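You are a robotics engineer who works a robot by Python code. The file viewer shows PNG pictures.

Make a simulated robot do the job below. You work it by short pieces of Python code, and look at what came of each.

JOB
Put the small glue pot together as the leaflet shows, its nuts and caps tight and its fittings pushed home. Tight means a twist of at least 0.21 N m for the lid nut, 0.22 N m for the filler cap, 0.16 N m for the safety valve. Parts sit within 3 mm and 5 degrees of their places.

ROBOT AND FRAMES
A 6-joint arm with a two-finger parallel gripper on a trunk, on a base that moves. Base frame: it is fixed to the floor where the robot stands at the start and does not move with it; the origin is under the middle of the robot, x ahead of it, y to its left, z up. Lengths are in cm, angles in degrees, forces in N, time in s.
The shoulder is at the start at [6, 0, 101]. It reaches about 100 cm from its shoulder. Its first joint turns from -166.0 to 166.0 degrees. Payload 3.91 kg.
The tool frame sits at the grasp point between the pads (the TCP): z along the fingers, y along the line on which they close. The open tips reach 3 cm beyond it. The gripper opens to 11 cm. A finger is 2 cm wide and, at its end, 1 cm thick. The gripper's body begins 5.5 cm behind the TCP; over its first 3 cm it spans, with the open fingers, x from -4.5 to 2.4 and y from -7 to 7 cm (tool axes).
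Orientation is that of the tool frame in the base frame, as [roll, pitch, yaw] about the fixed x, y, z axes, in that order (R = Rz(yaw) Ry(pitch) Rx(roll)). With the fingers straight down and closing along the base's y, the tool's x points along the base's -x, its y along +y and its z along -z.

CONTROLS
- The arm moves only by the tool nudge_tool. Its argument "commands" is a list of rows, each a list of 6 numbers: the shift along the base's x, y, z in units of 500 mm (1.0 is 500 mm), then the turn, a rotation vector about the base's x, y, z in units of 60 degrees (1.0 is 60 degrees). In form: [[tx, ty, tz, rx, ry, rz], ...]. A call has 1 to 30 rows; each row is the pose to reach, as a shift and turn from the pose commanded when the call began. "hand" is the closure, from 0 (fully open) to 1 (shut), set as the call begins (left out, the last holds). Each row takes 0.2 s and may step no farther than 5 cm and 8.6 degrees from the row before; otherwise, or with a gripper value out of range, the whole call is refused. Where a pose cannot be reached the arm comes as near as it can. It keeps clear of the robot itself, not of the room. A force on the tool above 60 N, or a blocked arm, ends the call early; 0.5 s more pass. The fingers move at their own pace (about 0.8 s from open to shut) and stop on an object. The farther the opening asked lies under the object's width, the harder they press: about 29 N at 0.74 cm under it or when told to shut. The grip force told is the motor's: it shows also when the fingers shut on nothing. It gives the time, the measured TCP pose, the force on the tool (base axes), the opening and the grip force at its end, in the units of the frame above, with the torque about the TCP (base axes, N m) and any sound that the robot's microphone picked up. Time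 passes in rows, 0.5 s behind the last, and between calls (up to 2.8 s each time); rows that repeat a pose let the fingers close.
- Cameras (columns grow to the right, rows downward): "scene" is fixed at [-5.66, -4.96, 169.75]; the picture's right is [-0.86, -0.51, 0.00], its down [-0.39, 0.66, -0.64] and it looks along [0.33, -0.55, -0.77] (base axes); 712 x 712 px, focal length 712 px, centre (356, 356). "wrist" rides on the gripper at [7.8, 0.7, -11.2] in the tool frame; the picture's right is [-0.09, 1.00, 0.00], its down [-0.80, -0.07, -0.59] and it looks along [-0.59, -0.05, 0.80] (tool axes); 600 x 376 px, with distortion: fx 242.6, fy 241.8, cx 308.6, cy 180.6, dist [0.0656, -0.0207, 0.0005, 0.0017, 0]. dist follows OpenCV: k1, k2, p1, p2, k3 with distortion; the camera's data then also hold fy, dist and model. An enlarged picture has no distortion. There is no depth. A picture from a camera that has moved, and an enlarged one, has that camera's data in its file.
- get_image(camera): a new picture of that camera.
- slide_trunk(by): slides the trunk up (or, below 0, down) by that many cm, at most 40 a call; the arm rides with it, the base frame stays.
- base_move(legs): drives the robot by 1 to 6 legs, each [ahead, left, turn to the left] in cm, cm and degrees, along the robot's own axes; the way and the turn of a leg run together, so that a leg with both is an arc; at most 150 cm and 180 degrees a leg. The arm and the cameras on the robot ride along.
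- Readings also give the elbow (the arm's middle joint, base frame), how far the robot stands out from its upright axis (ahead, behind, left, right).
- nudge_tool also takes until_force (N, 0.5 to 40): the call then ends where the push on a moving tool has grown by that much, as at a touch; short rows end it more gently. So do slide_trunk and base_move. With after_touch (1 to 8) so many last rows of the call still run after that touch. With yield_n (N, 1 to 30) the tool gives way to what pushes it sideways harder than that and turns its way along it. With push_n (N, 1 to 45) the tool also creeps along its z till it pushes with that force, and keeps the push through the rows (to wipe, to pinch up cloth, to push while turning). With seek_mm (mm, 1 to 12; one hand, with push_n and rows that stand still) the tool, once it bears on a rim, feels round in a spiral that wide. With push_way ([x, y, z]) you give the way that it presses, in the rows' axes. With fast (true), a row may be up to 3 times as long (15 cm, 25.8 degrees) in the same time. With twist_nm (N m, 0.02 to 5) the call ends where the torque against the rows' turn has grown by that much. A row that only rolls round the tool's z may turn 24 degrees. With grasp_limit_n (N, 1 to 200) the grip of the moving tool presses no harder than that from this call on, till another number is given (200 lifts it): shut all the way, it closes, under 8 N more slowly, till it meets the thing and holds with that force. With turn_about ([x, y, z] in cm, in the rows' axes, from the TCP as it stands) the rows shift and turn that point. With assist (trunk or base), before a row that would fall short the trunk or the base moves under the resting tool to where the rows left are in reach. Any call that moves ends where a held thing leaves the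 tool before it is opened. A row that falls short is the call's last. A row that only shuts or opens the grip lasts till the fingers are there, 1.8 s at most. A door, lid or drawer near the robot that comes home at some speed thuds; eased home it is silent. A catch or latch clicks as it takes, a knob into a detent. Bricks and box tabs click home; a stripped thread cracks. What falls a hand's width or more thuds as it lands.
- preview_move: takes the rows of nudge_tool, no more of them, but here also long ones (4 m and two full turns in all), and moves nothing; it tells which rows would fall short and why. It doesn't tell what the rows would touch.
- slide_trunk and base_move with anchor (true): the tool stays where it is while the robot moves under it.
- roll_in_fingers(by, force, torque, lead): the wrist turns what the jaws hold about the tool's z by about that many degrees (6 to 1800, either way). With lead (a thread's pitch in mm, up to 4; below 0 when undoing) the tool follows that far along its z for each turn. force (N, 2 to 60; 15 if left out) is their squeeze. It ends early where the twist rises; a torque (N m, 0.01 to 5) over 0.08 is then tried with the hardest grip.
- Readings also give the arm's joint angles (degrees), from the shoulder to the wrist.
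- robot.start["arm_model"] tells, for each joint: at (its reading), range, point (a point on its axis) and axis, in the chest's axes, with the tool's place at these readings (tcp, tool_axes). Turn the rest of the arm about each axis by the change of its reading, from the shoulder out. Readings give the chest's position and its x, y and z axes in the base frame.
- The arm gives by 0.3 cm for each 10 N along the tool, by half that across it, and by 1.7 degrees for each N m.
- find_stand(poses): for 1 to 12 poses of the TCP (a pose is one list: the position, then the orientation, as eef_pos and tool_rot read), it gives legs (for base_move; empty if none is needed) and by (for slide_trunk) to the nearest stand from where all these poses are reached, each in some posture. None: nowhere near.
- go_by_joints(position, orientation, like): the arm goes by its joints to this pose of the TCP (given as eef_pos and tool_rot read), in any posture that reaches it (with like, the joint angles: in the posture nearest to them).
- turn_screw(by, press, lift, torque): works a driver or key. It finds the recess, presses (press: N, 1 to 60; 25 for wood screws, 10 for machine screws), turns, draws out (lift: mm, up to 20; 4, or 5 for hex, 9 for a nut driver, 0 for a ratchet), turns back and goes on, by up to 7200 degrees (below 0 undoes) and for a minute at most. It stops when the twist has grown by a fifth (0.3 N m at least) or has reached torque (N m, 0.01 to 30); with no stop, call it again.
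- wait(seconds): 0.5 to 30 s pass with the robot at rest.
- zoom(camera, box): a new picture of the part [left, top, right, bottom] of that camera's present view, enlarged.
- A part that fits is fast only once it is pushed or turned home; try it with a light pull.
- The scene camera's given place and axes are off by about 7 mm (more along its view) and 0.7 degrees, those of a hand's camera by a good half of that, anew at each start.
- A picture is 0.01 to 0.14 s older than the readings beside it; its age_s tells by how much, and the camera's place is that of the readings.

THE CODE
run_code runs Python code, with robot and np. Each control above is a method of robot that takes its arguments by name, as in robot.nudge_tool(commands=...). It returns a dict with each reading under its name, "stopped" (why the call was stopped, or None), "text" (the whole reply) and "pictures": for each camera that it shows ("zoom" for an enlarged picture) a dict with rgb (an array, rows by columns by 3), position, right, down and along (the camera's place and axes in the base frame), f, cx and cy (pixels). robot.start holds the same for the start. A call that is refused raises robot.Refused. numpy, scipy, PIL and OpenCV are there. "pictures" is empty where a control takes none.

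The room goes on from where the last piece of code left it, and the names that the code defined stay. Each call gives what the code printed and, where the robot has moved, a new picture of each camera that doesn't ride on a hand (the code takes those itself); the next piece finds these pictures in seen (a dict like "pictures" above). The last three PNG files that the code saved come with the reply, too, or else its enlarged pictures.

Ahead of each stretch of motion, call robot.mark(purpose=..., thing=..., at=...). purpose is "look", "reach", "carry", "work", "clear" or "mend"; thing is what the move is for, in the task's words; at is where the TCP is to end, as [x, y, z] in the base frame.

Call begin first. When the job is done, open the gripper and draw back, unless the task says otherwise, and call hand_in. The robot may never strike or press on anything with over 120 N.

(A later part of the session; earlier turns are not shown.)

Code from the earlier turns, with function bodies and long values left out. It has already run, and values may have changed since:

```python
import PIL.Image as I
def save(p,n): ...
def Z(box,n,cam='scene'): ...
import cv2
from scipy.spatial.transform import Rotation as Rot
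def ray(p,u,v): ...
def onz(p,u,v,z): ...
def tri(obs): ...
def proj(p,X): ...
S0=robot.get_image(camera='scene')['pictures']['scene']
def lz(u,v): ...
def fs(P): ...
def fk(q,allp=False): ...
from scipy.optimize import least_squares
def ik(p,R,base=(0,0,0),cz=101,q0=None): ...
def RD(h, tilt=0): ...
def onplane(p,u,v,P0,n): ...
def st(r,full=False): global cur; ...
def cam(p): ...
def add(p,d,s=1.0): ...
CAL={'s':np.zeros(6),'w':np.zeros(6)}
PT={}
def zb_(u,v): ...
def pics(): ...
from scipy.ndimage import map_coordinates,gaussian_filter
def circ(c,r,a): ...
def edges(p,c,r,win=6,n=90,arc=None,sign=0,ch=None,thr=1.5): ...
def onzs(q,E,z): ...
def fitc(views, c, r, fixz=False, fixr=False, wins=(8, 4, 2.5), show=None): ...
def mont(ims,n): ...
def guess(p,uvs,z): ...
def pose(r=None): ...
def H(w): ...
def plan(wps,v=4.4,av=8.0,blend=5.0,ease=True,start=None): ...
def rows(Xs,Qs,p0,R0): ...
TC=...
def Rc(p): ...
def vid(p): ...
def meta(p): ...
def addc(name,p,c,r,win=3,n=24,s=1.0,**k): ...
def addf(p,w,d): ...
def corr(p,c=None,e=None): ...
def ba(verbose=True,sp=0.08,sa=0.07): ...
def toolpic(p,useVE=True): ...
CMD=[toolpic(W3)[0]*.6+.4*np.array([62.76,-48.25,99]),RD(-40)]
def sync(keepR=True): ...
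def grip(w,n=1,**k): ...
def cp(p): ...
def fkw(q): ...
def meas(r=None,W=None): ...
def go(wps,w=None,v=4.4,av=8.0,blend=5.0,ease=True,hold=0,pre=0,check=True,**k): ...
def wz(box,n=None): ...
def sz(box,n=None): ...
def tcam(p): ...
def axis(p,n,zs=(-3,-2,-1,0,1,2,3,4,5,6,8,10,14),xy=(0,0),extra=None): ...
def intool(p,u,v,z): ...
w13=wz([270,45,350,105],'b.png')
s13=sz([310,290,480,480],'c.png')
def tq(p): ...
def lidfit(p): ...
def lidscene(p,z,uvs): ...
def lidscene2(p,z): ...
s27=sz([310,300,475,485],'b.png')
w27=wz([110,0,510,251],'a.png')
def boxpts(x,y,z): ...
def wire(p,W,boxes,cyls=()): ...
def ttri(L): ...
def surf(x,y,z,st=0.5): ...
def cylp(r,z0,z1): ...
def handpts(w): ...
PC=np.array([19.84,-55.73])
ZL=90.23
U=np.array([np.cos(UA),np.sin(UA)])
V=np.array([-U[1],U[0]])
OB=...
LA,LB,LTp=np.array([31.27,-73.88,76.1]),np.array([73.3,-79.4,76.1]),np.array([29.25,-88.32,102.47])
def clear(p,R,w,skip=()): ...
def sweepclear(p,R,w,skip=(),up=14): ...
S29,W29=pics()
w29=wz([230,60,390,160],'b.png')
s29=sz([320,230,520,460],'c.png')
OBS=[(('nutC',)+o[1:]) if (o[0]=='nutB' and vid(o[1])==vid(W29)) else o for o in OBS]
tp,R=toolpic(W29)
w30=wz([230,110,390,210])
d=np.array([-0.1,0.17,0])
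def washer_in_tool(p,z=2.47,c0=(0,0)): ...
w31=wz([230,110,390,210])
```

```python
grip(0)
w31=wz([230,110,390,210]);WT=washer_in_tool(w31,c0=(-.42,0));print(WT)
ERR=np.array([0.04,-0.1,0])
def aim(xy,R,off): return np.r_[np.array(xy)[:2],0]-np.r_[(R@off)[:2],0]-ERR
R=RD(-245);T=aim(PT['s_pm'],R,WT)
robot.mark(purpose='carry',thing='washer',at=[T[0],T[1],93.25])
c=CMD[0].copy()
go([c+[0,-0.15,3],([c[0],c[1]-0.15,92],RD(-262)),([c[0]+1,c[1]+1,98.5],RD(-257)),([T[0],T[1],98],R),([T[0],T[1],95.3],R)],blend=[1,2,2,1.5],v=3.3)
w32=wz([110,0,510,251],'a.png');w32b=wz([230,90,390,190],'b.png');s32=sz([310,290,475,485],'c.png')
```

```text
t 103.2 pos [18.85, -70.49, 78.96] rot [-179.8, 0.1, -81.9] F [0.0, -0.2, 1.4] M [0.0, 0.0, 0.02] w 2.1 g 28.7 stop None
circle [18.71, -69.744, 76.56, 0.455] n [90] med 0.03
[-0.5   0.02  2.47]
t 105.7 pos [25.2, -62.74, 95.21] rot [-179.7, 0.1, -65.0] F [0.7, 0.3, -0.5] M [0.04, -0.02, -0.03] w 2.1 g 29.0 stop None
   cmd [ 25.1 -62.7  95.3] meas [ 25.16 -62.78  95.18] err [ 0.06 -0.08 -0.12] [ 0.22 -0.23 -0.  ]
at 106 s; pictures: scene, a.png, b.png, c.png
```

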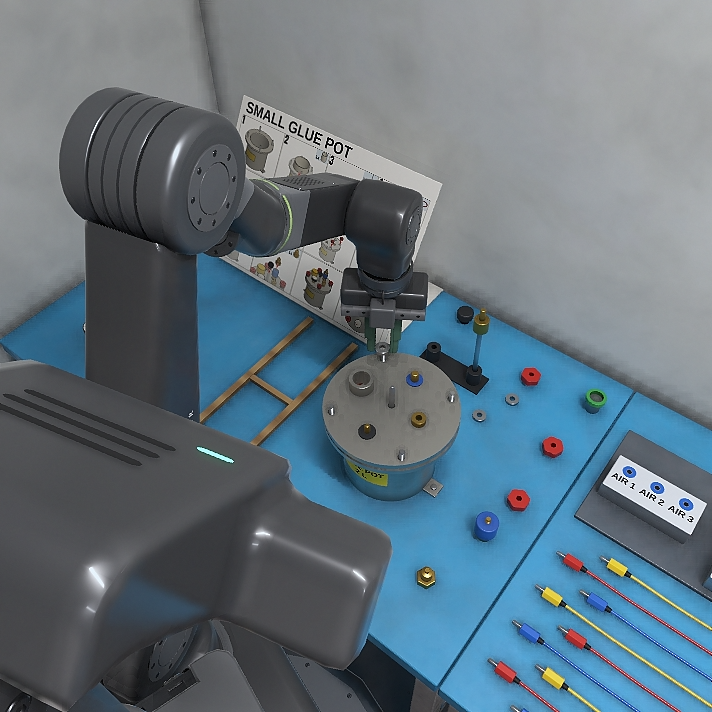

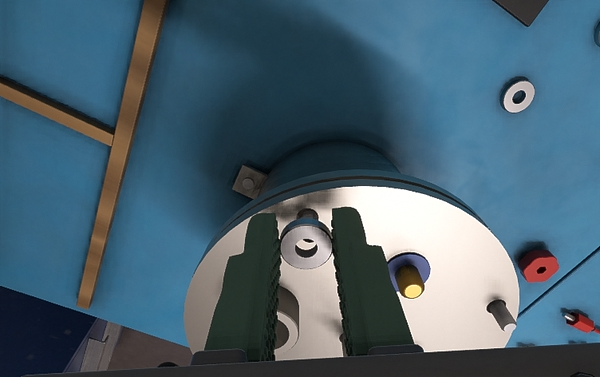

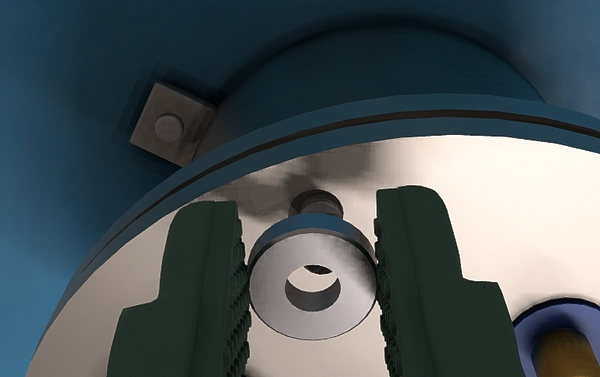

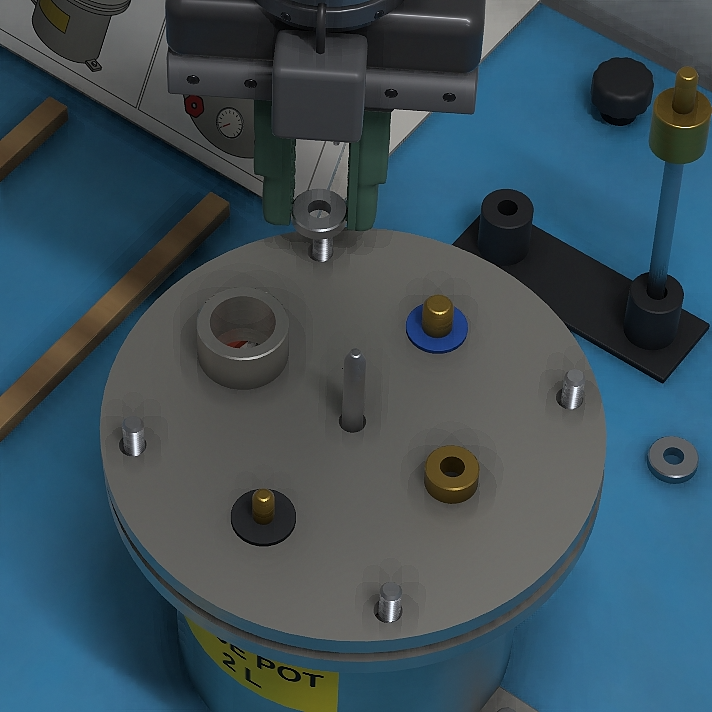

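```python
sm=sz([315,340,470,495])
x=fitc([(sm,dict(arc=(200,340)))],[*PC,ZL],9.49,fixz=True,fixr=True);x=fitc([(sm,dict(sign=-1,ch=[1,0,0]))],[*PC,ZL],9.49,fixz=True,wins=(4,2.5),show='a.png');LID=x[:3]
MAP={'lid':(LID,x[3],dict(sign=-1,ch=[1,0,0]),60)}
def mapadd(n,c,r,k,N):
    x=fitc([(sm,k)],c,r,fixz=True,wins=(4,2.5));MAP[n]=(x[:3],x[3],k,N);print(n,(x[:2]-LID[:2])@U,(x[:2]-LID[:2])@V)
mapadd('neck',[*(LID[:2]+5.2*U),ZL+2],1.25,dict(sign=0),20)
mapadd('boss',[*(LID[:2]-4.5*U),ZL+1],.45,dict(sign=1),14)
mapadd('blue',[*(LID[:2]-5.5*V),ZL+.1],1.15,dict(sign=1,ch=[1,0,0]),20)
mapadd('black',[*(LID[:2]+5.5*V),ZL+.1],1.15,dict(sign=1),20)
def handmask(p,w,held=None):
    q=tcam(p);M=np.zeros(p['rgb'].shape[:2],np.uint8)
    B=[boxpts((-1.15,1.15),(s*(w/2-.1),s*(w/2+1.15)),(3.1,0.3)) for s in(1,-1)]+[boxpts((-1.3,1.3),(s*(w/2-.1),s*(w/2+2.1)),(0.5,-5.5)) for s in(1,-1)]+[boxpts((-2.5,2.5),(-7,7),(-5.2,-8))]
    if held: B+=[np.vstack([circ([0,0,z0],r,np.linspace(0,6.283,24)),circ([0,0,z1],r,np.linspace(0,6.283,24))])+[ox,0,0] for r,z0,z1,ox in held]
    for b in B: cv2.fillConvexPoly(M,cv2.convexHull(np.clip(proj(q,b),-5000,5000).astype(np.int32)),1)
    return cv2.dilate(M,np.ones((7,7),np.uint8))
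def occluded(o,X,skip):
    bad=np.zeros(len(X),bool)
    for k,(c,r,z0,z1) in OB.items():
        if k in skip or z1<=X[0,2]+.15: continue
        for z in np.linspace(max(z0,X[0,2]+.05),z1,8):
            if z>=o[2]: continue
            Y=X+(o-X)*((z-X[:,2])/(o[2]-X[:,2]))[:,None];bad|=np.linalg.norm(Y[:,:2]-c,axis=1)<r+.12
    return bad
def loc(p,held=None,show=None,use=None):
    w=cur['gripper_width'];tp,R=toolpic(p);m=(tp+np.array(cur['eef_pos']))/2
    Rm=Rot.from_matrix(np.array([R,pose()[1]])).mean().as_matrix()
    M=handmask(p,w,held);base=meta(p);base['rgb']=p['rgb'];base['_g']=gaussian_filter(p['rgb'].astype(float),(0.8,0.8,0))
    def mk(x):
        Rr=Rot.from_rotvec(np.radians(x[3:])).as_matrix()@Rm;q=dict(base);q['position']=x[:3]+Rr@TC['position']
        for k in('right','down','along'): q[k]=Rr@TC[k]
        return corr(q,CAL['w'],np.zeros(6))
    x=np.r_[m,0,0,0]
    for win in (0.35,0.15,0.08):
        q=mk(x);Es=[]
        for n,(c,r,k,N) in MAP.items():
            if use and n not in use: continue
            sc=q['f']/max(1,(c-q['position'])@q['along']);E=edges(q,c,r,max(2.,win*sc),N*2,thr=2.5,**k)
            if len(E):
                E=E[M[E[:,1].astype(int),E[:,0].astype(int)]==0]
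            if len(E): E=E[~occluded(q['position'],onzs(q,E,c[2]),('lid','potbody'))]
            if len(E)>3: Es.append((n,c,r,E))
        def f(y):
            q=mk(y);return np.concatenate([(np.linalg.norm(onzs(q,E,c[2])[:,:2]-c[:2],axis=1)-r)/0.04 for n,c,r,E in Es]+[(y[:3]-m)/0.12*2,y[3:]/0.08*2])
        s=least_squares(f,x,loss='cauchy',f_scale=1.0);x=s.x
    if show:
        im=p['rgb'].copy();q=mk(x)
        for n,c,r,E in Es:
            for e in E: cv2.circle(im,(int(e[0]),int(e[1])),1,(255,255,0),-1)
            for e in proj(q,circ(c,r,np.linspace(0,6.283,40))):
                if np.abs(e).max()<2000: cv2.circle(im,(int(e[0]),int(e[1])),1,(255,0,255),-1)
        I.fromarray(im).save(show)
    print('loc',x[:3],'rot',x[3:],'vs meas',x[:3]-m,{n:len(E) for n,c,r,E in Es},'med',round(float(np.median(np.abs(s.fun)))*.04,3))
    return x[:3],Rot.from_rotvec(np.radians(x[3:])).as_matrix()@Rm,mk(x)
WT=washer_in_tool(w32b,c0=(-.5,0));print(WT)
tp,Rt,q=loc(w32,[(1.1,2.4,3,-.5)],'b.png');wp=tp+Rt@WT
print('washer-stud',wp-PT['s_pm'],' scene',onz(corr(s32),319.5,208,wp[2])-PT['s_pm'])
```

```text
circle [19.936, -55.778, 90.23, 9.49] n [90] med 0.26
circle [19.934, -55.784, 90.23, 9.484] n [88] med 0.08
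circle [25.083, -56.452, 92.23, 1.244] n [89] med 0.03
neck 5.192064472297559 0.013350960429477546
circle [15.474, -55.197, 91.23, 0.453] n [90] med 0.03
boss -4.498816057426656 -0.0044540507480329995
circle [19.222, -61.226, 90.33, 1.234] n [78] med 0.66
blue 0.00931126929441805 -5.488603251355221
circle [20.645, -50.338, 90.33, 1.235] n [90] med 0.59
black -0.010337546135879583 5.492132074136214
circle [24.882, -62.25, 92.83, 0.455] n [76] med 0.02
[-0.5   0.01  2.47]
loc [ 25.28 -62.81  95.22] rot [-0.  0. -0.] vs meas [ 0.12 -0.03  0.04] {'lid': 40, 'blue': 12} med 0.009
washer-stud [0.15 0.   1.03]  scene [ 0.21 -0.08  1.03]
at 106 s; pictures: a.png, b.png
```

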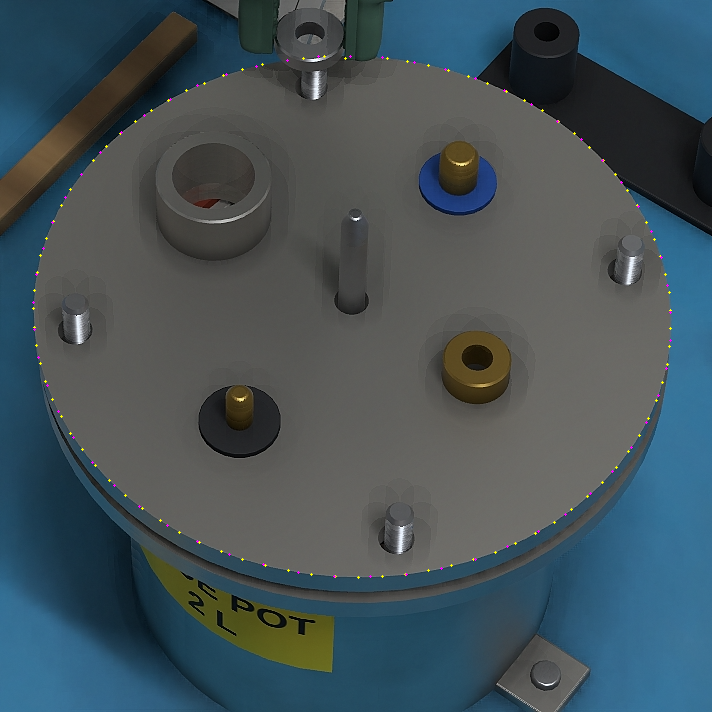

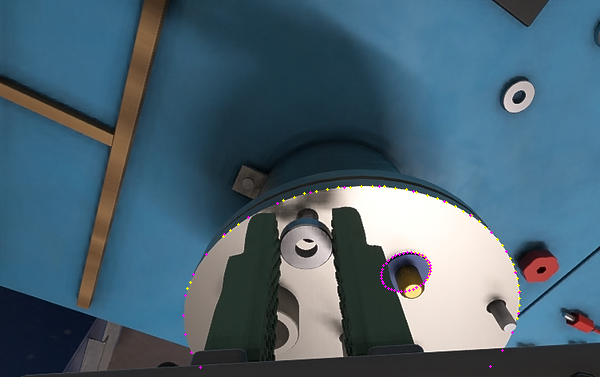

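```python
d=np.array([-0.13,0.0,0])
go([CMD[0]+d+[0,0,-0.15],np.r_[(CMD[0]+d)[:2],92.8]],v=0.45,blend=.05,ease=False,until_force=3)
w33=wz([230,110,390,210],'a.png')
```

```text
t 107.3 pos [24.93, -62.67, 93.6] rot [-179.7, 0.1, -65.0] F [-0.9, -0.7, 0.1] M [0.03, -0.01, -0.04] w 2.1 g 28.6 stop stopped in row 6: the force on the tool changed by as much as was asked; the commanded pose now lies on the row's line, as far along as the tool got
   cmd [ 24.97 -62.7   93.45] meas [ 24.91 -62.8   93.45] err [-0.07 -0.1  -0.  ] [ 0.22 -0.23 -0.  ]
at 107 s; pictures: scene, a.png
```

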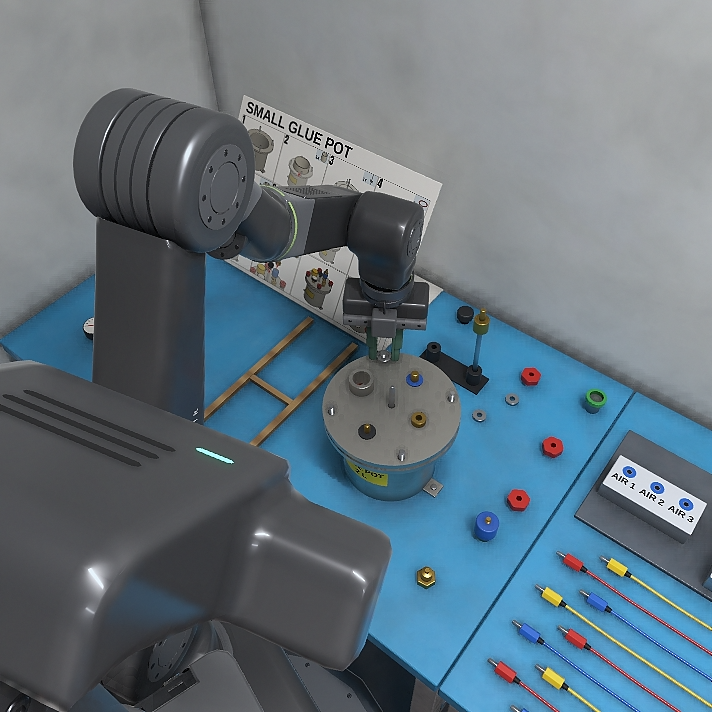

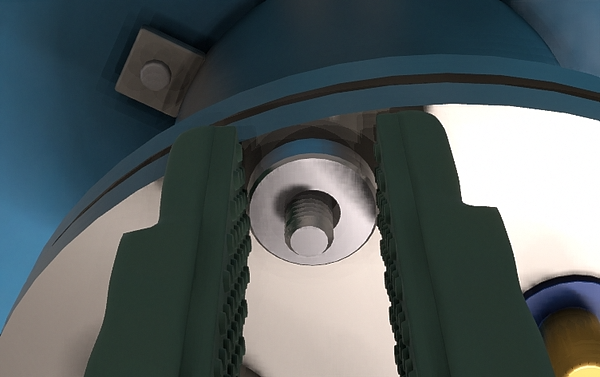

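```python
BODY=np.vstack([surf((-2.4,2.4),(-5.7,5.7),(-5.5,-10.1)),surf((-4.5,-2.4),(-1.6,1.6),(-6.0,-10)),cylp(3.7,-10,-13),cylp(4.3,-13,-17),cylp(5,-17,-25),surf((6.8,10.6),(-.8,2.2),(-10.0,-14.2)),surf((3,7),(-.3,1.3),(-11.3,-13.8))])
def pathclear(wps,w,skip=(),**k):
    Xs,Qs,_,_=plan(wps,start=CMD,**k);return min((clear(x,q.as_matrix(),w,skip)[0],i) for i,(x,q) in enumerate(zip(Xs,Qs)))
robot.mark(purpose='clear',thing='washer',at=[25,-62.7,96.5])
go([CMD[0]+[0,0,-0.18]],w=3.1,hold=2)
def reach(name,thing,R,via,zpre=80.0,w=3.1,skip=(),v=3.8,blend=2.5,off=(0,0,0),zg=79.05):
    T=aim(PT[name],R,np.array(off,float));robot.mark(purpose='reach',thing=thing,at=[T[0],T[1],zg])
    wps=via(T)+[([T[0],T[1],zpre],R)];print('clearance',pathclear(wps,w,skip,v=v,blend=blend));go(wps,w=w,v=v,blend=blend,av=8.4)
def touch(z,f=2.5,d=(0,0,0),v=0.35):
    d=np.array(d,float);c=CMD[0]+d
    return go([c+[0,0,-0.15],np.r_[c[:2],z]],v=v,blend=.05,ease=False,until_force=f)
R=RD(-266);c=CMD[0].copy()
print(sweepclear(np.r_[PT['washB'][:2],79.05],R,3.1))
reach('washB','washer',R,lambda T:[c+[0,0,4],([T[0],T[1],97],RD(-264)),([T[0],T[1],90],R)],skip=('studpm',))
w34=wz([230,110,390,210]);print(washer_in_tool(w34,z=meas()[2]-76.58));axis(w34,'a.png',zs=(3.4,))
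```

```text
t 108.2 pos [25.0, -62.76, 93.35] rot [179.8, 0.1, -65.1] F [-1.0, 0.4, -0.2] M [0.0, 0.01, 0.02] w 3.09 g 0.0 stop None
   cmd [ 24.97 -62.7   93.27] meas [ 24.99 -62.79  93.36] err [ 0.01 -0.09  0.08] [ 0.01  0.22 -0.1 ]
(1.74, 'diphead')
clearance ((1.4, 'lid'), 0)
t 111.0 pos [11.47, -69.74, 80.08] rot [-180.0, 0.0, -86.0] F [-0.3, -0.7, 0.7] M [0.01, 0.0, 0.03] w 3.09 g 0.0 stop None
   cmd [ 11.34 -69.8   80.  ] meas [ 11.5  -69.81  80.1 ] err [ 0.17 -0.01  0.1 ] [ 0. -0. -0.]
circle [11.154, -69.863, 76.48, 0.454] n [90] med 0.03
[0.05 0.19 3.52]
at 111 s; pictures: scene, a.png
```

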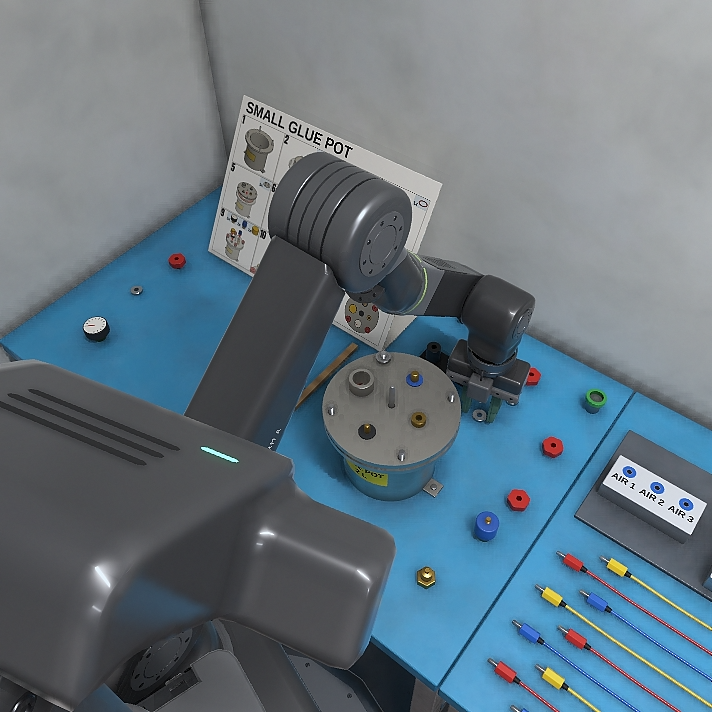

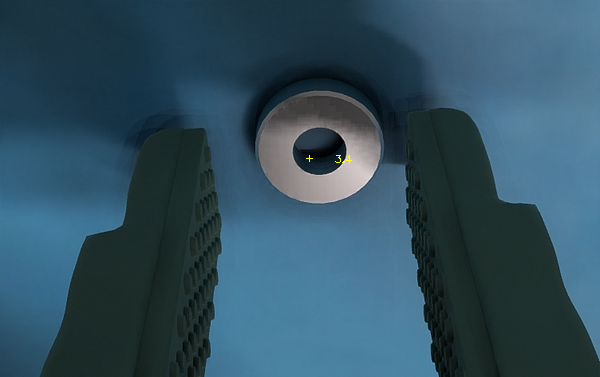

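```python
touch(78.6,d=(-0.08,0,0))
grip(0)
WT=washer_in_tool(wz([230,110,390,210]));print(WT)
def over(name,thing,R,via,zpre,off,w,zend,skip=(),v=3.5,blend=2):
    T=aim(PT[name],R,off);robot.mark(purpose='carry',thing=thing,at=[T[0],T[1],zend])
    wps=via(T)+[([T[0],T[1],zpre],R)];print('clearance',pathclear(wps,w,skip,v=v,blend=blend));go(wps,v=v,blend=blend,av=8.4)
def wcheck(name):
    global WT
    p=wz([110,0,510,251]);pb=wz([230,90,390,190]);WT=washer_in_tool(pb,c0=WT[:2]);tp,Rt,q=loc(p,[(1.1,2.4,3,WT[0])],'b.png');wp=tp+Rt@WT
    print('washer in tool',WT,'washer-stud',wp-PT[name]);save(pb,'a.png');return wp-PT[name]
R=RD(-240);c=CMD[0].copy();R0=CMD[1].copy()
over('s_mm','washer',R,lambda T:[([c[0],c[1],91],R0),([c[0]+.3,c[1]+1.5,98],RD(-256)),([T[0],T[1],98],R)],95.3,WT,2.1,93.25)
e=wcheck('s_mm')
```

```text
t 112.7 pos [11.33, -69.66, 78.9] rot [-180.0, 0.0, -86.0] F [0.6, -0.7, 0.2] M [-0.03, -0.01, 0.03] w 3.09 g 0.0 stop stopped in row 5: the force on the tool changed by as much as was asked; the commanded pose now lies on the row's line, as far along as the tool got
   cmd [ 11.26 -69.8   78.89] meas [ 11.28 -69.76  78.89] err [ 0.03  0.04 -0.  ] [ 0. -0. -0.]
t 113.3 pos [11.34, -69.68, 78.89] rot [179.9, 0.0, -86.0] F [-1.3, -0.1, 1.1] M [0.01, 0.04, 0.03] w 2.03 g 29.1 stop None
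circle [11.24, -69.766, 76.422, 0.457] n [90] med 0.05
[-0.03  0.01  2.47]
clearance ((0.82, 'studmm'), 10)
t 116.0 pos [13.26, -60.58, 95.14] rot [-179.8, 0.2, -60.0] F [0.3, -0.9, -0.5] M [0.0, -0.01, -0.05] w 2.07 g 29.4 stop None
   cmd [ 13.29 -60.71  95.3 ] meas [ 13.3  -60.6   95.17] err [ 0.01  0.11 -0.13] [ 0.27 -0.07 -0.  ]
circle [13.262, -60.685, 92.83, 0.456] n [77] med 0.01
loc [ 13.44 -60.66  95.2 ] rot [-0.01 -0.    0.  ] vs meas [ 0.14 -0.06  0.03] {'lid': 36, 'neck': 15, 'blue': 33, 'black': 24} med 0.011
washer in tool [-0.03  0.01  2.47] washer-stud [0.12 0.16 1.01]
at 116 s; pictures: scene, b.png, a.png
```

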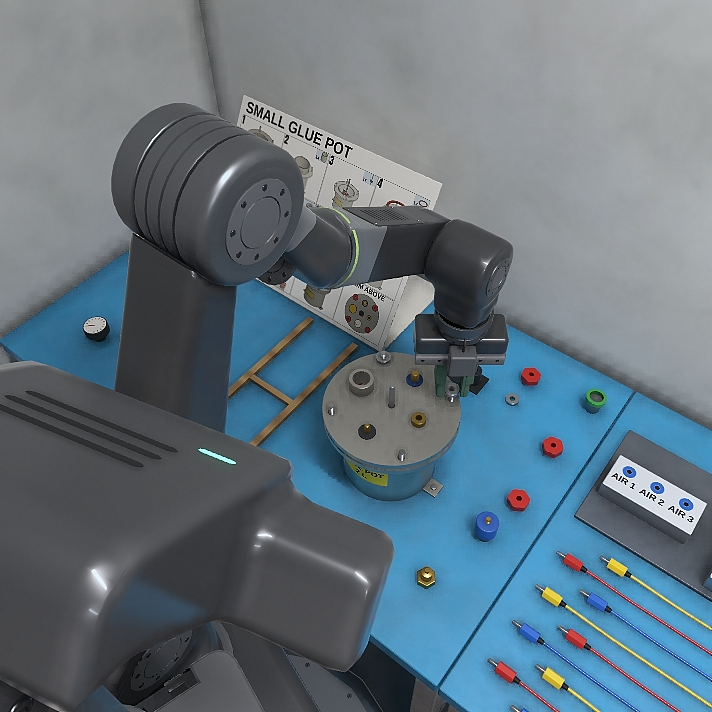

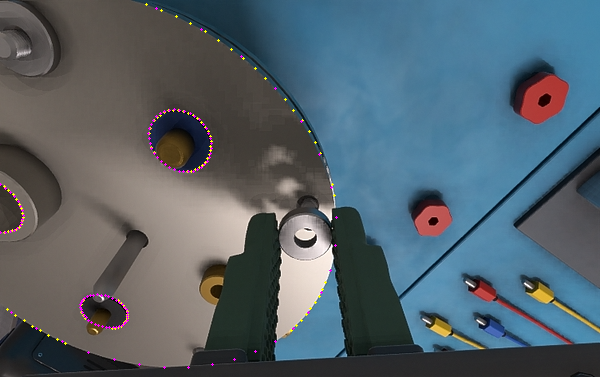

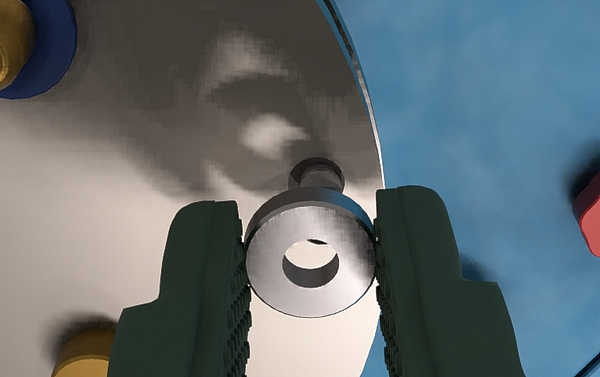

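```python
touch(92.8,f=4,d=-0.8*e*[1,1,0],v=.45)
w33=wz([230,110,390,210],'a.png')
```

```text
t 117.8 pos [13.1, -60.82, 93.22] rot [-179.8, 0.3, -60.1] F [-0.4, 1.3, -0.1] M [0.02, 0.04, -0.02] w 2.07 g 29.2 stop stopped in row 6: the force on the tool changed by as much as was asked; the commanded pose now lies on the row's line, as far along as the tool got
   cmd [ 13.19 -60.83  93.24] meas [ 13.17 -60.87  93.24] err [-0.02 -0.03  0.  ] [ 0.36 -0.02 -0.1 ]
at 118 s; pictures: scene, a.png
```

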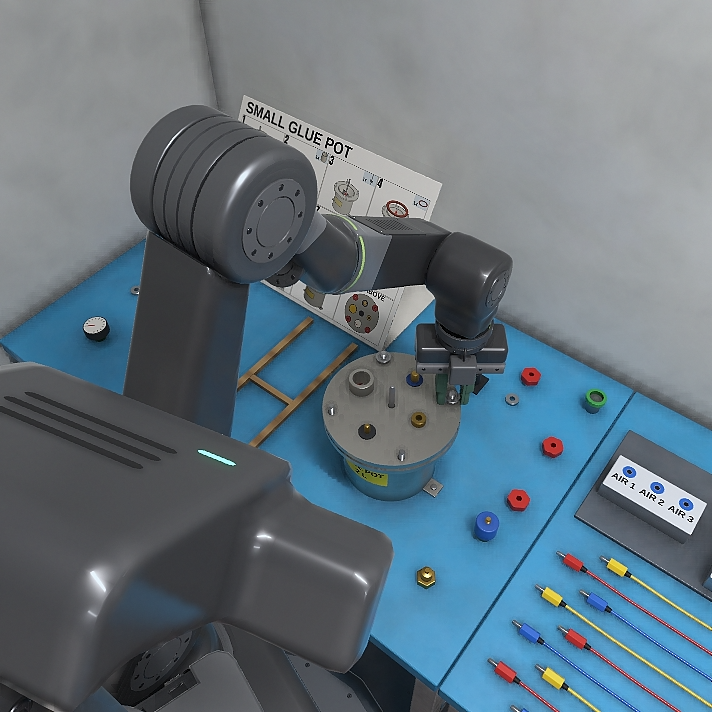

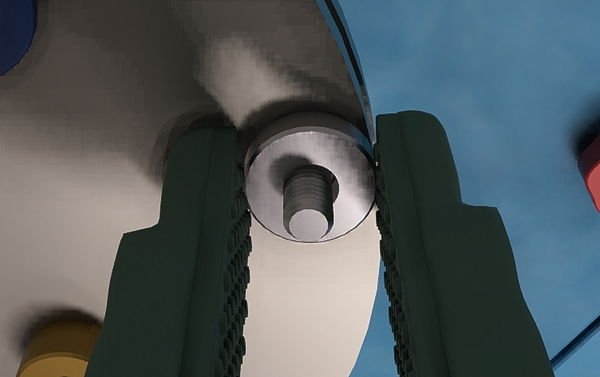

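```python
Sc=corr(S0)
PT['nutD']=onz(corr(sz([480,470,560,550],'b.png')),342,257,77.9)
for k,h,r in(('nutA',1.85,1.7),('nutB',1.85,1.7),('nutC',1.85,1.7),('nutD',1.85,1.7)): OB[k]=(PT[k][:2],r,76,76.1+h)
print(PT['nutD'])
robot.mark(purpose='clear',thing='washer',at=[13.2,-60.8,96.5])
grip(3.1)
R=RD(-222);c=CMD[0].copy()
print(sweepclear(np.r_[PT['washC'][:2],79.05],R,3.1))
reach('washC','washer',R,lambda T:[c+[0,0,4],([T[0]+.5,T[1]+1.5,97],RD(-224)),([T[0],T[1],90],R)],skip=('studmm',))
w34=wz([230,110,390,210]);print(washer_in_tool(w34,z=meas()[2]-76.58));axis(w34,'a.png',zs=(3.4,))
```

```text
[  0.26 -58.39  77.9 ]
t 118.7 pos [13.23, -60.78, 93.34] rot [-179.6, -0.2, -60.1] F [-0.2, -0.7, 1.5] M [0.02, 0.0, 0.0] w 3.07 g 0.3 stop None
(0.73, 'nutB')
clearance ((0.91, 'nutB'), 10)
t 121.2 pos [8.06, -75.21, 80.06] rot [179.9, 0.0, -42.3] F [0.0, 0.4, 0.2] M [-0.02, -0.02, -0.01] w 3.09 g 0.2 stop None
   cmd [  8.1  -75.37  80.  ] meas [  8.04 -75.3   80.01] err [-0.06  0.08  0.01] [-0.07  0.07 -0.3 ]
circle [8.079, -75.535, 76.568, 0.451] n [90] med 0.01
[0.09 0.13 3.43]
at 121 s; pictures: scene, b.png, a.png
```

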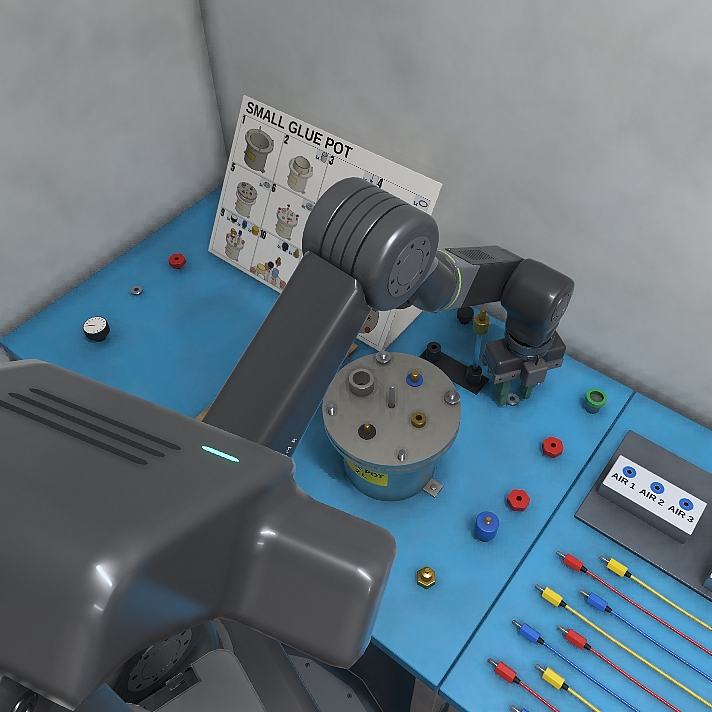

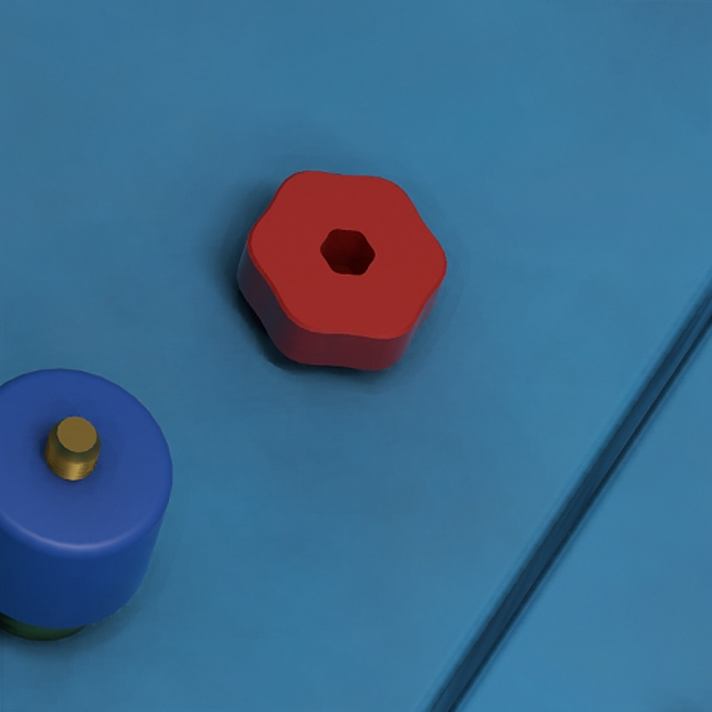

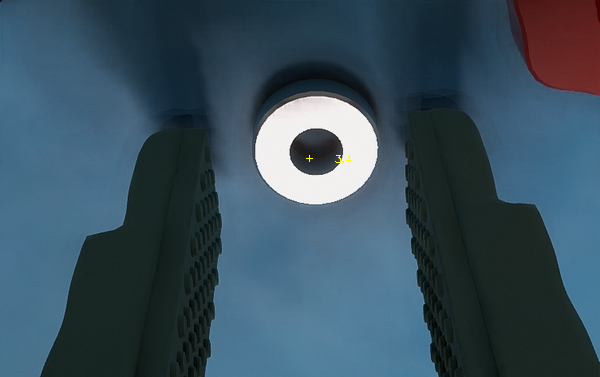

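```python
PT['nutD']=onz(corr(sz([480,470,560,550])),347.5,252,77.9);OB['nutD']=(PT['nutD'][:2],1.7,76,77.95)
touch(78.6,d=(0,-0.08,0))
grip(0)
WT=washer_in_tool(wz([230,110,390,210]));print(WT)
R=RD(-150);c=CMD[0].copy();R0=CMD[1].copy()
over('s_mp','washer',R,lambda T:[([c[0],c[1],89],R0),([c[0]+1,c[1]+5,98.5],RD(-210)),([T[0],T[1],98],R)],95.3,WT,2.1,93.25,blend=3)
e=wcheck('s_mp')
```

```text
t 123.0 pos [8.16, -75.34, 79.02] rot [179.9, 0.0, -42.3] F [-0.3, -0.7, -0.5] M [0.02, -0.01, 0.01] w 3.09 g 0.0 stop stopped in row 5: the force on the tool changed by as much as was asked; the commanded pose now lies on the row's line, as far along as the tool got
   cmd [  8.1  -75.45  78.95] meas [  8.19 -75.44  78.95] err [ 0.1   0.01 -0.  ] [-0.07  0.07 -0.3 ]
t 123.8 pos [8.21, -75.37, 79.05] rot [179.9, 0.1, -42.3] F [-0.1, 0.2, 0.6] M [-0.03, -0.01, 0.01] w 2.03 g 29.6 stop None
circle [7.957, -75.344, 76.484, 0.454] n [90] med 0.01
[-0.18  0.01  2.47]
clearance ((0.8, 'studmp'), 16)
t 127.5 pos [14.88, -48.97, 95.35] rot [179.9, 0.0, 29.9] F [-0.4, 0.5, -0.6] M [0.01, 0.0, -0.04] w 2.03 g 28.6 stop None
   cmd [ 14.92 -48.97  95.3 ] meas [ 14.79 -49.01  95.34] err [-0.14 -0.05  0.04] [-0.09 -0.05 -0.1 ]
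circle [14.77, -49.068, 92.83, 0.455] n [75] med 0.03
loc [ 14.95 -49.05  95.32] rot [ 0.01 -0.01  0.  ] vs meas [ 0.16 -0.04 -0.01] {'lid': 28, 'boss': 28, 'blue': 16, 'black': 40} med 0.013
washer in tool [-0.18  0.01  2.47] washer-stud [-0.02  0.01  1.13]
at 128 s; pictures: scene, b.png, a.png
```

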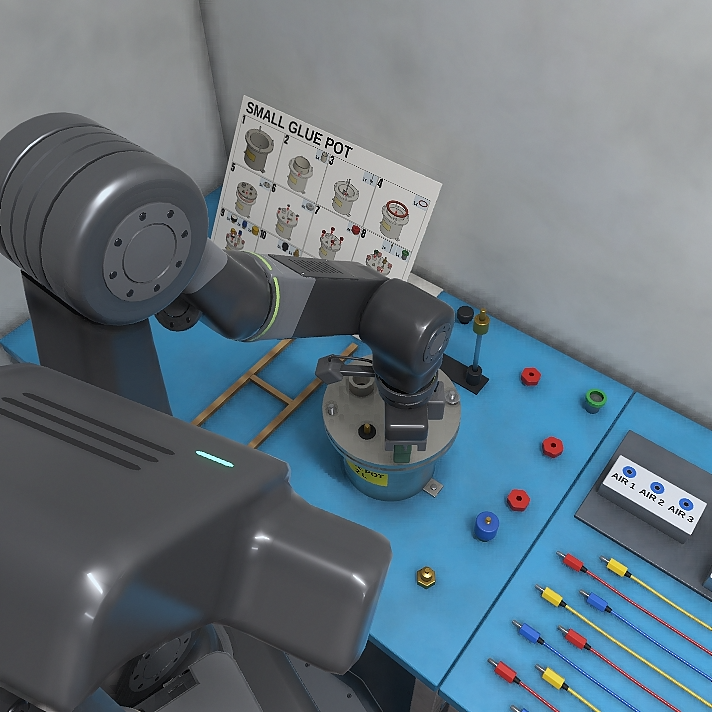

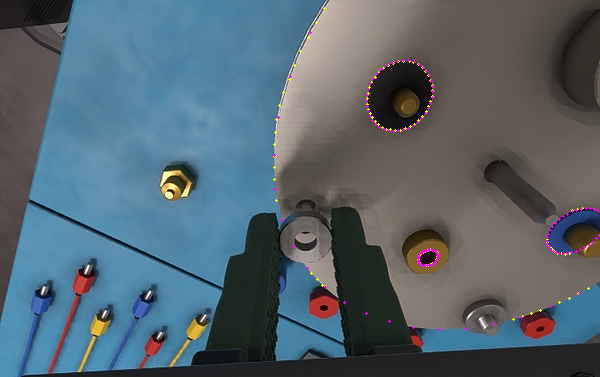

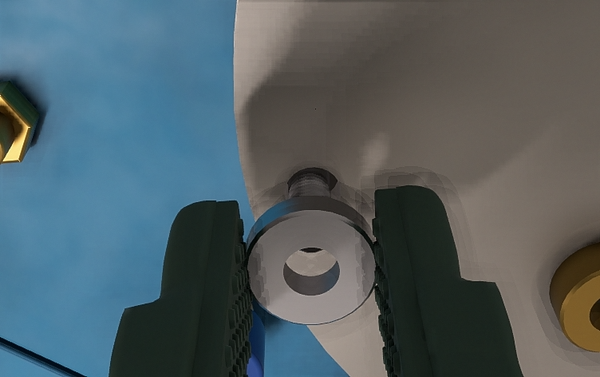

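```python
wv1=wz([195,100,265,145],'b.png')
touch(92.8,f=4,v=.45)
w33=wz([230,110,390,210],'a.png')
```

```text
t 128.6 pos [14.8, -49.0, 94.85] rot [179.9, 0.0, 29.9] F [0.2, -0.1, -0.7] M [-0.02, 0.01, 0.01] w 1.94 g 28.9 stop stopped in row 3: the force on the tool changed by as much as was asked; the commanded pose now lies on the row's line, as far along as the tool got
   cmd [ 14.92 -48.97  94.8 ] meas [ 14.85 -49.1   94.8 ] err [-0.08 -0.13 -0.  ] [-0.09 -0.05 -0.1 ]
at 129 s; pictures: scene, b.png, a.png
```

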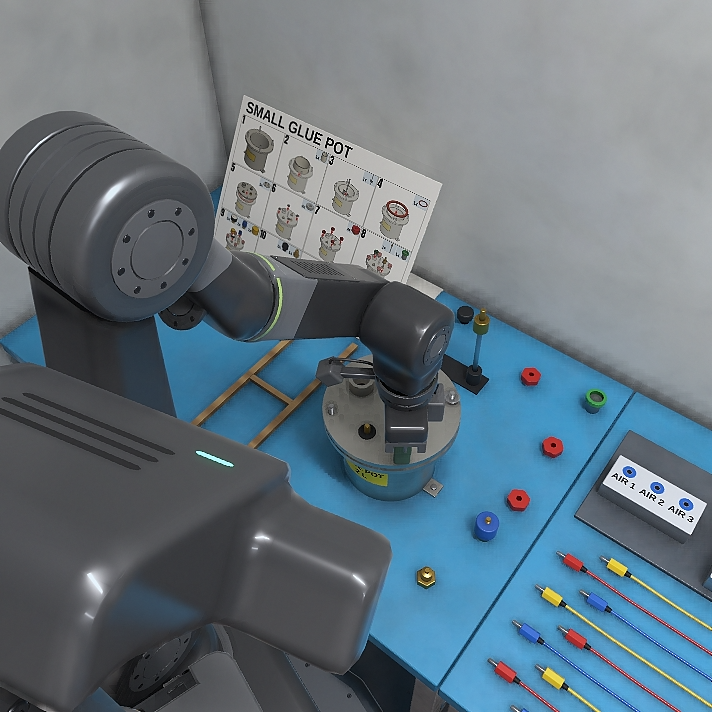

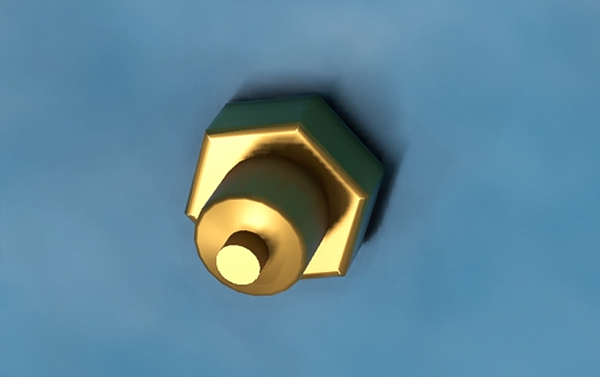

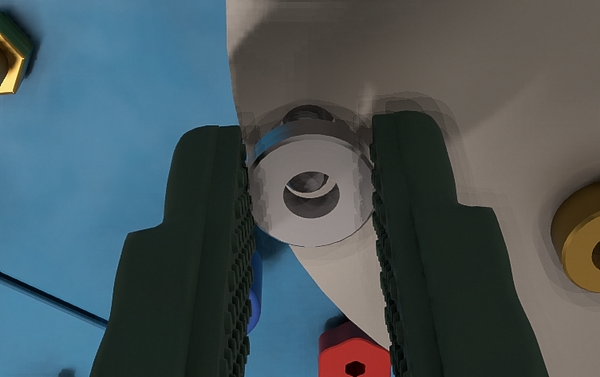

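```python
e=wcheck('s_mp')
pz=wz([280,135,340,175],'c.png')
q=tq(pz);im=pz['rgb'].copy()
tp,Rt,ql=loc(pz,[(1.1,2.4,3,WT[0])]) if False else (None,None,None)
p=wz([110,0,510,251]);tp,Rt,ql=loc(p,[(1.1,2.4,3,WT[0])]);q2=dict(ql);q2.update(f=pz['f'],cx=pz['cx'],cy=pz['cy'])
for c,r,col in ((PT['s_mp'],.3,(255,255,0)),(PT['s_mp']-[0,0,.1],.4,(255,255,0)),(tp+Rt@WT,.454,(255,0,255)),(tp+Rt@(WT+[0,0,.5]),.454,(0,255,255))):
    for u in proj(q2,circ(c,r,np.linspace(0,6.283,40))): cv2.circle(im,(int(u[0]),int(u[1])),1,col,-1)
mont([pz,im],'c.png')
```

```text
circle [14.799, -49.053, 92.33, 0.452] n [89] med 0.25
loc [ 14.96 -49.15  94.78] rot [ 0.01 -0.    0.  ] vs meas [ 0.12 -0.06 -0.02] {'lid': 25, 'boss': 28, 'blue': 15, 'black': 40} med 0.015
washer in tool [-0.15  0.01  2.47] washer-stud [ 0.03 -0.08  0.59]
loc [ 14.96 -49.15  94.78] rot [ 0.01 -0.    0.  ] vs meas [ 0.12 -0.06 -0.02] {'lid': 25, 'boss': 28, 'blue': 15, 'black': 40} med 0.015
at 129 s; pictures: b.png, a.png, c.png
```

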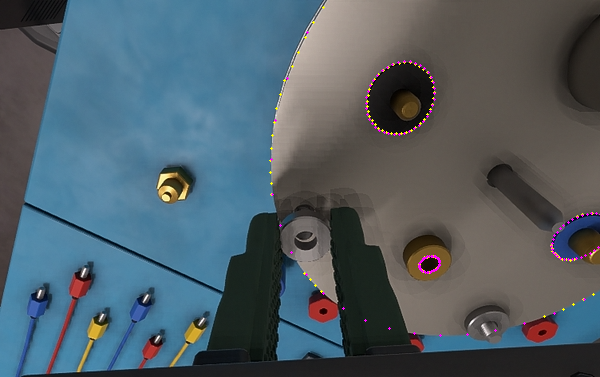

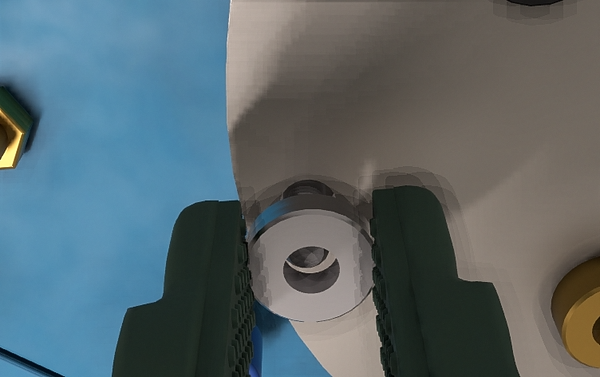

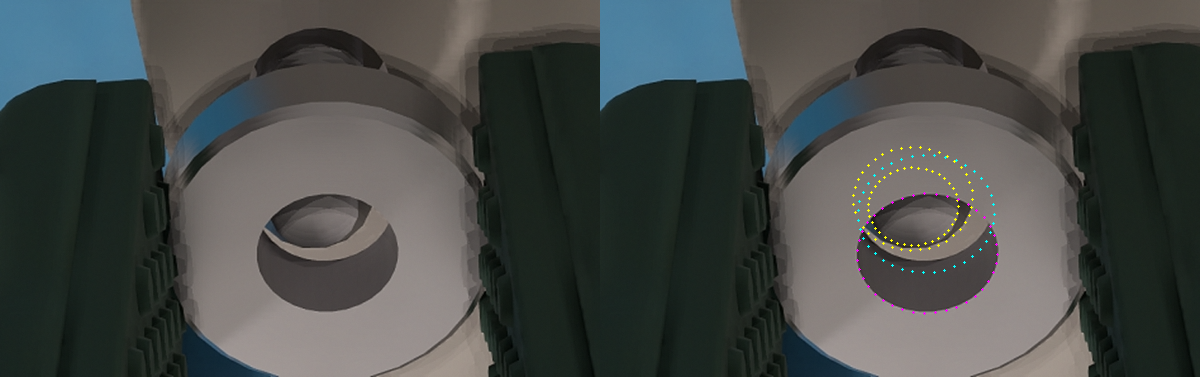

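```python
robot.mark(purpose='mend',thing='washer',at=[14.9,-49.0,93.25])
c=CMD[0]+[-0.025,0.07,0]
go([c+[0,0,0.06],np.r_[c[:2],92.8]],v=.3,blend=.02,ease=False,until_force=4)
w33=wz([230,110,390,210],'a.png')
```

```text
t 130.6 pos [14.83, -48.94, 93.33] rot [179.8, 0.1, 29.8] F [0.1, -2.4, 0.6] M [-0.07, 0.01, -0.01] w 1.94 g 28.6 stop stopped in row 8: the force on the tool changed by as much as was asked; the commanded pose now lies on the row's line, as far along as the tool got
   cmd [ 14.9  -48.9   93.33] meas [ 14.79 -49.02  93.33] err [-0.11 -0.12  0.  ] [-0.22 -0.01 -0.2 ]
at 131 s; pictures: scene, a.png
```

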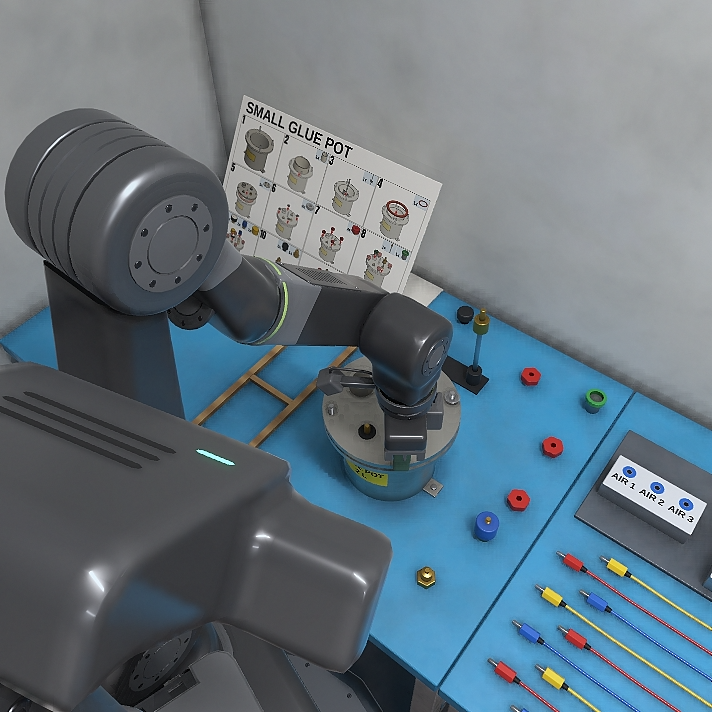

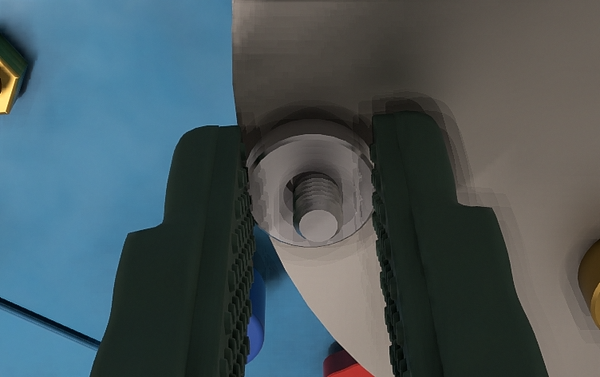

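```python
robot.mark(purpose='clear',thing='washer',at=[14.9,-48.9,97])
grip(3.1)
R=RD(-50);c=CMD[0].copy()
ERR=np.array([0.06,-0.06,0])
reach('washA','washer',R,lambda T:[(c+[0,0,6.5],RD(-146)),([45,-53,99],RD(-100)),([T[0]-1,T[1]+.3,90],RD(-54))],skip=('studmp',),blend=[2,10,5],v=4.4,zpre=80.2)
w34=wz([230,110,390,210]);print(washer_in_tool(w34,z=meas()[2]-76.6));axis(w34,'a.png',zs=(3.4,));S35,W35=pics();save(W35,'b.png')
```

```text
t 131.4 pos [14.96, -48.72, 93.34] rot [179.9, 0.1, 29.8] F [-1.1, 0.4, -0.9] M [0.0, 0.0, 0.02] w 3.05 g 0.0 stop None
clearance ((1.84, 'lid'), 0)
t 136.5 pos [77.73, -63.56, 80.2] rot [-180.0, 0.0, 130.2] F [-0.3, 0.1, -0.4] M [0.01, 0.01, 0.0] w 3.05 g 0.1 stop None
   cmd [ 77.68 -63.75  80.2 ] meas [ 77.74 -63.59  80.26] err [0.06 0.16 0.06] [-0.   0.   0.2]
circle [77.732, -63.883, 76.539, 0.454] n [90] med 0.01
[-0.14 -0.04  3.66]
at 137 s; pictures: scene, a.png, b.png
```

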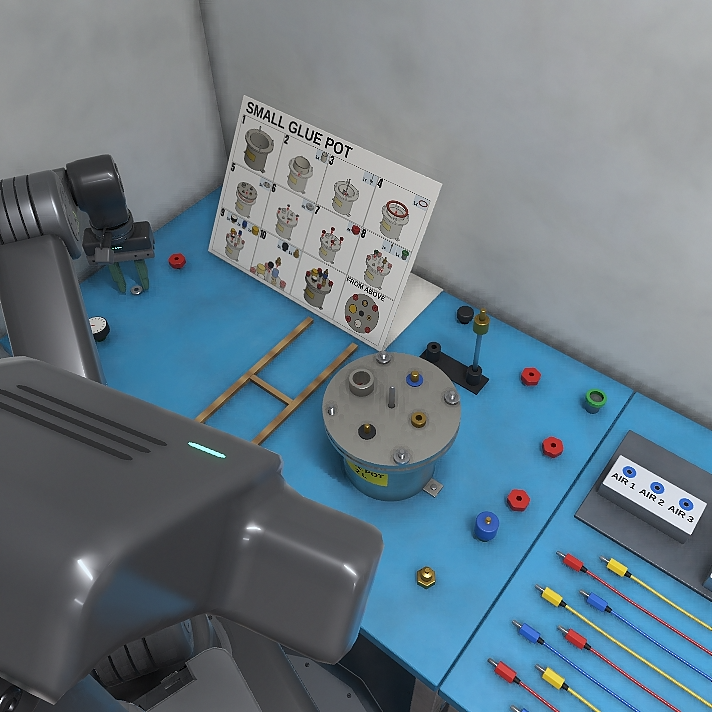

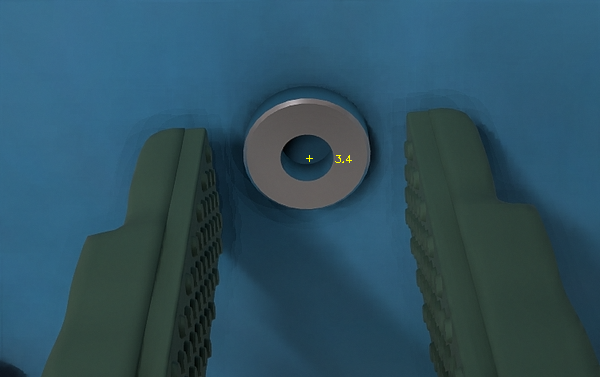

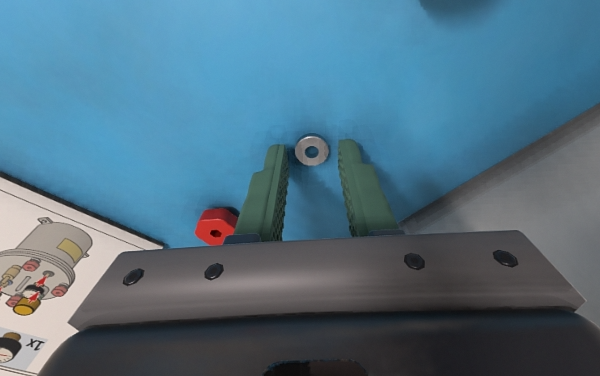

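```python
LZ=[sz(b) for b in ([300,240,418,358],[205,195,323,313],[280,235,398,353])]
Sq=corr(S0);nl=np.cross(LB-LA,LTp-LA);nl/=np.linalg.norm(nl)
BL=onplane(Sq,208,250,LA,nl);TL=onplane(Sq,243,95,LA,nl);e1=(LA-BL)/np.linalg.norm(LA-BL);e2=np.cross(nl,e1);e2*=np.sign(e2[2]);print(np.linalg.norm(LA-BL),(TL-BL)@e2)
def rect(p,x0,x1,y0,y1,s=50):
    xs,ys=np.meshgrid(np.arange(x0,x1,1/s),np.arange(y1,y0,-1/s));X=BL+xs.reshape(-1,1)*e1+ys.reshape(-1,1)*e2
    uv=proj(corr(p),X).astype(np.float32)-.5;return cv2.remap(p['rgb'],uv[:,0].reshape(xs.shape),uv[:,1].reshape(xs.shape),cv2.INTER_CUBIC)
mont([rect(LZ[2],21,32,0,10.5,60),rect(LZ[0],31,42,0,10.5,60)],'c.png')
touch(78.6)
grip(0)
WT=washer_in_tool(wz([230,110,390,210]));print(WT)
R=RD(-97);c=CMD[0].copy();R0=CMD[1].copy();ERR=np.array([0.12,-0.06,0])
over('s_pp','washer',R,lambda T:[(c+[-1,.3,9],RD(-52)),([50,-54,98],RD(-75)),([T[0],T[1],98.3],R)],95.3,WT,2.1,93.25,blend=[4,10,2],v=4.2)
e=wcheck('s_pp')
```

```text
42.440431751173676 30.015274048206752
t 138.2 pos [77.73, -63.72, 78.97] rot [-179.9, 0.0, 130.2] F [1.2, -0.5, -0.3] M [-0.05, 0.02, 0.01] w 3.05 g 0.0 stop stopped in row 5: the force on the tool changed by as much as was asked; the commanded pose now lies on the row's line, as far along as the tool got
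   cmd [ 77.68 -63.75  78.95] meas [ 77.7  -63.74  78.95] err [0.02 0.01 0.  ] [-0.06  0.08  0.2 ]
t 138.7 pos [77.71, -63.74, 78.97] rot [-180.0, -0.1, 130.2] F [-1.3, 0.7, 0.3] M [-0.01, 0.02, 0.04] w 2.03 g 29.1 stop None
circle [77.7, -63.762, 76.482, 0.457] n [90] med 0.0
[-0.03  0.01  2.47]
clearance ((0.77, 'studpp'), 17)
t 143.3 pos [26.21, -50.44, 95.26] rot [180.0, 0.2, 82.9] F [-0.3, -0.4, -0.4] M [-0.01, 0.0, 0.0] w 2.03 g 28.9 stop None
   cmd [ 26.3  -50.61  95.3 ] meas [ 26.22 -50.56  95.23] err [-0.09  0.06 -0.07] [-0.2   0.02 -0.1 ]
circle [26.312, -50.641, 92.83, 0.457] n [90] med 0.02
loc [ 26.22 -50.62  95.25] rot [0.   0.   0.01] vs meas [ 0.01 -0.06  0.02] {'lid': 49, 'neck': 14, 'boss': 28, 'black': 34} med 0.01
washer in tool [-0.02  0.01  2.47] washer-stud [-0.2   0.05  1.07]
at 143 s; pictures: scene, c.png, b.png, a.png
```

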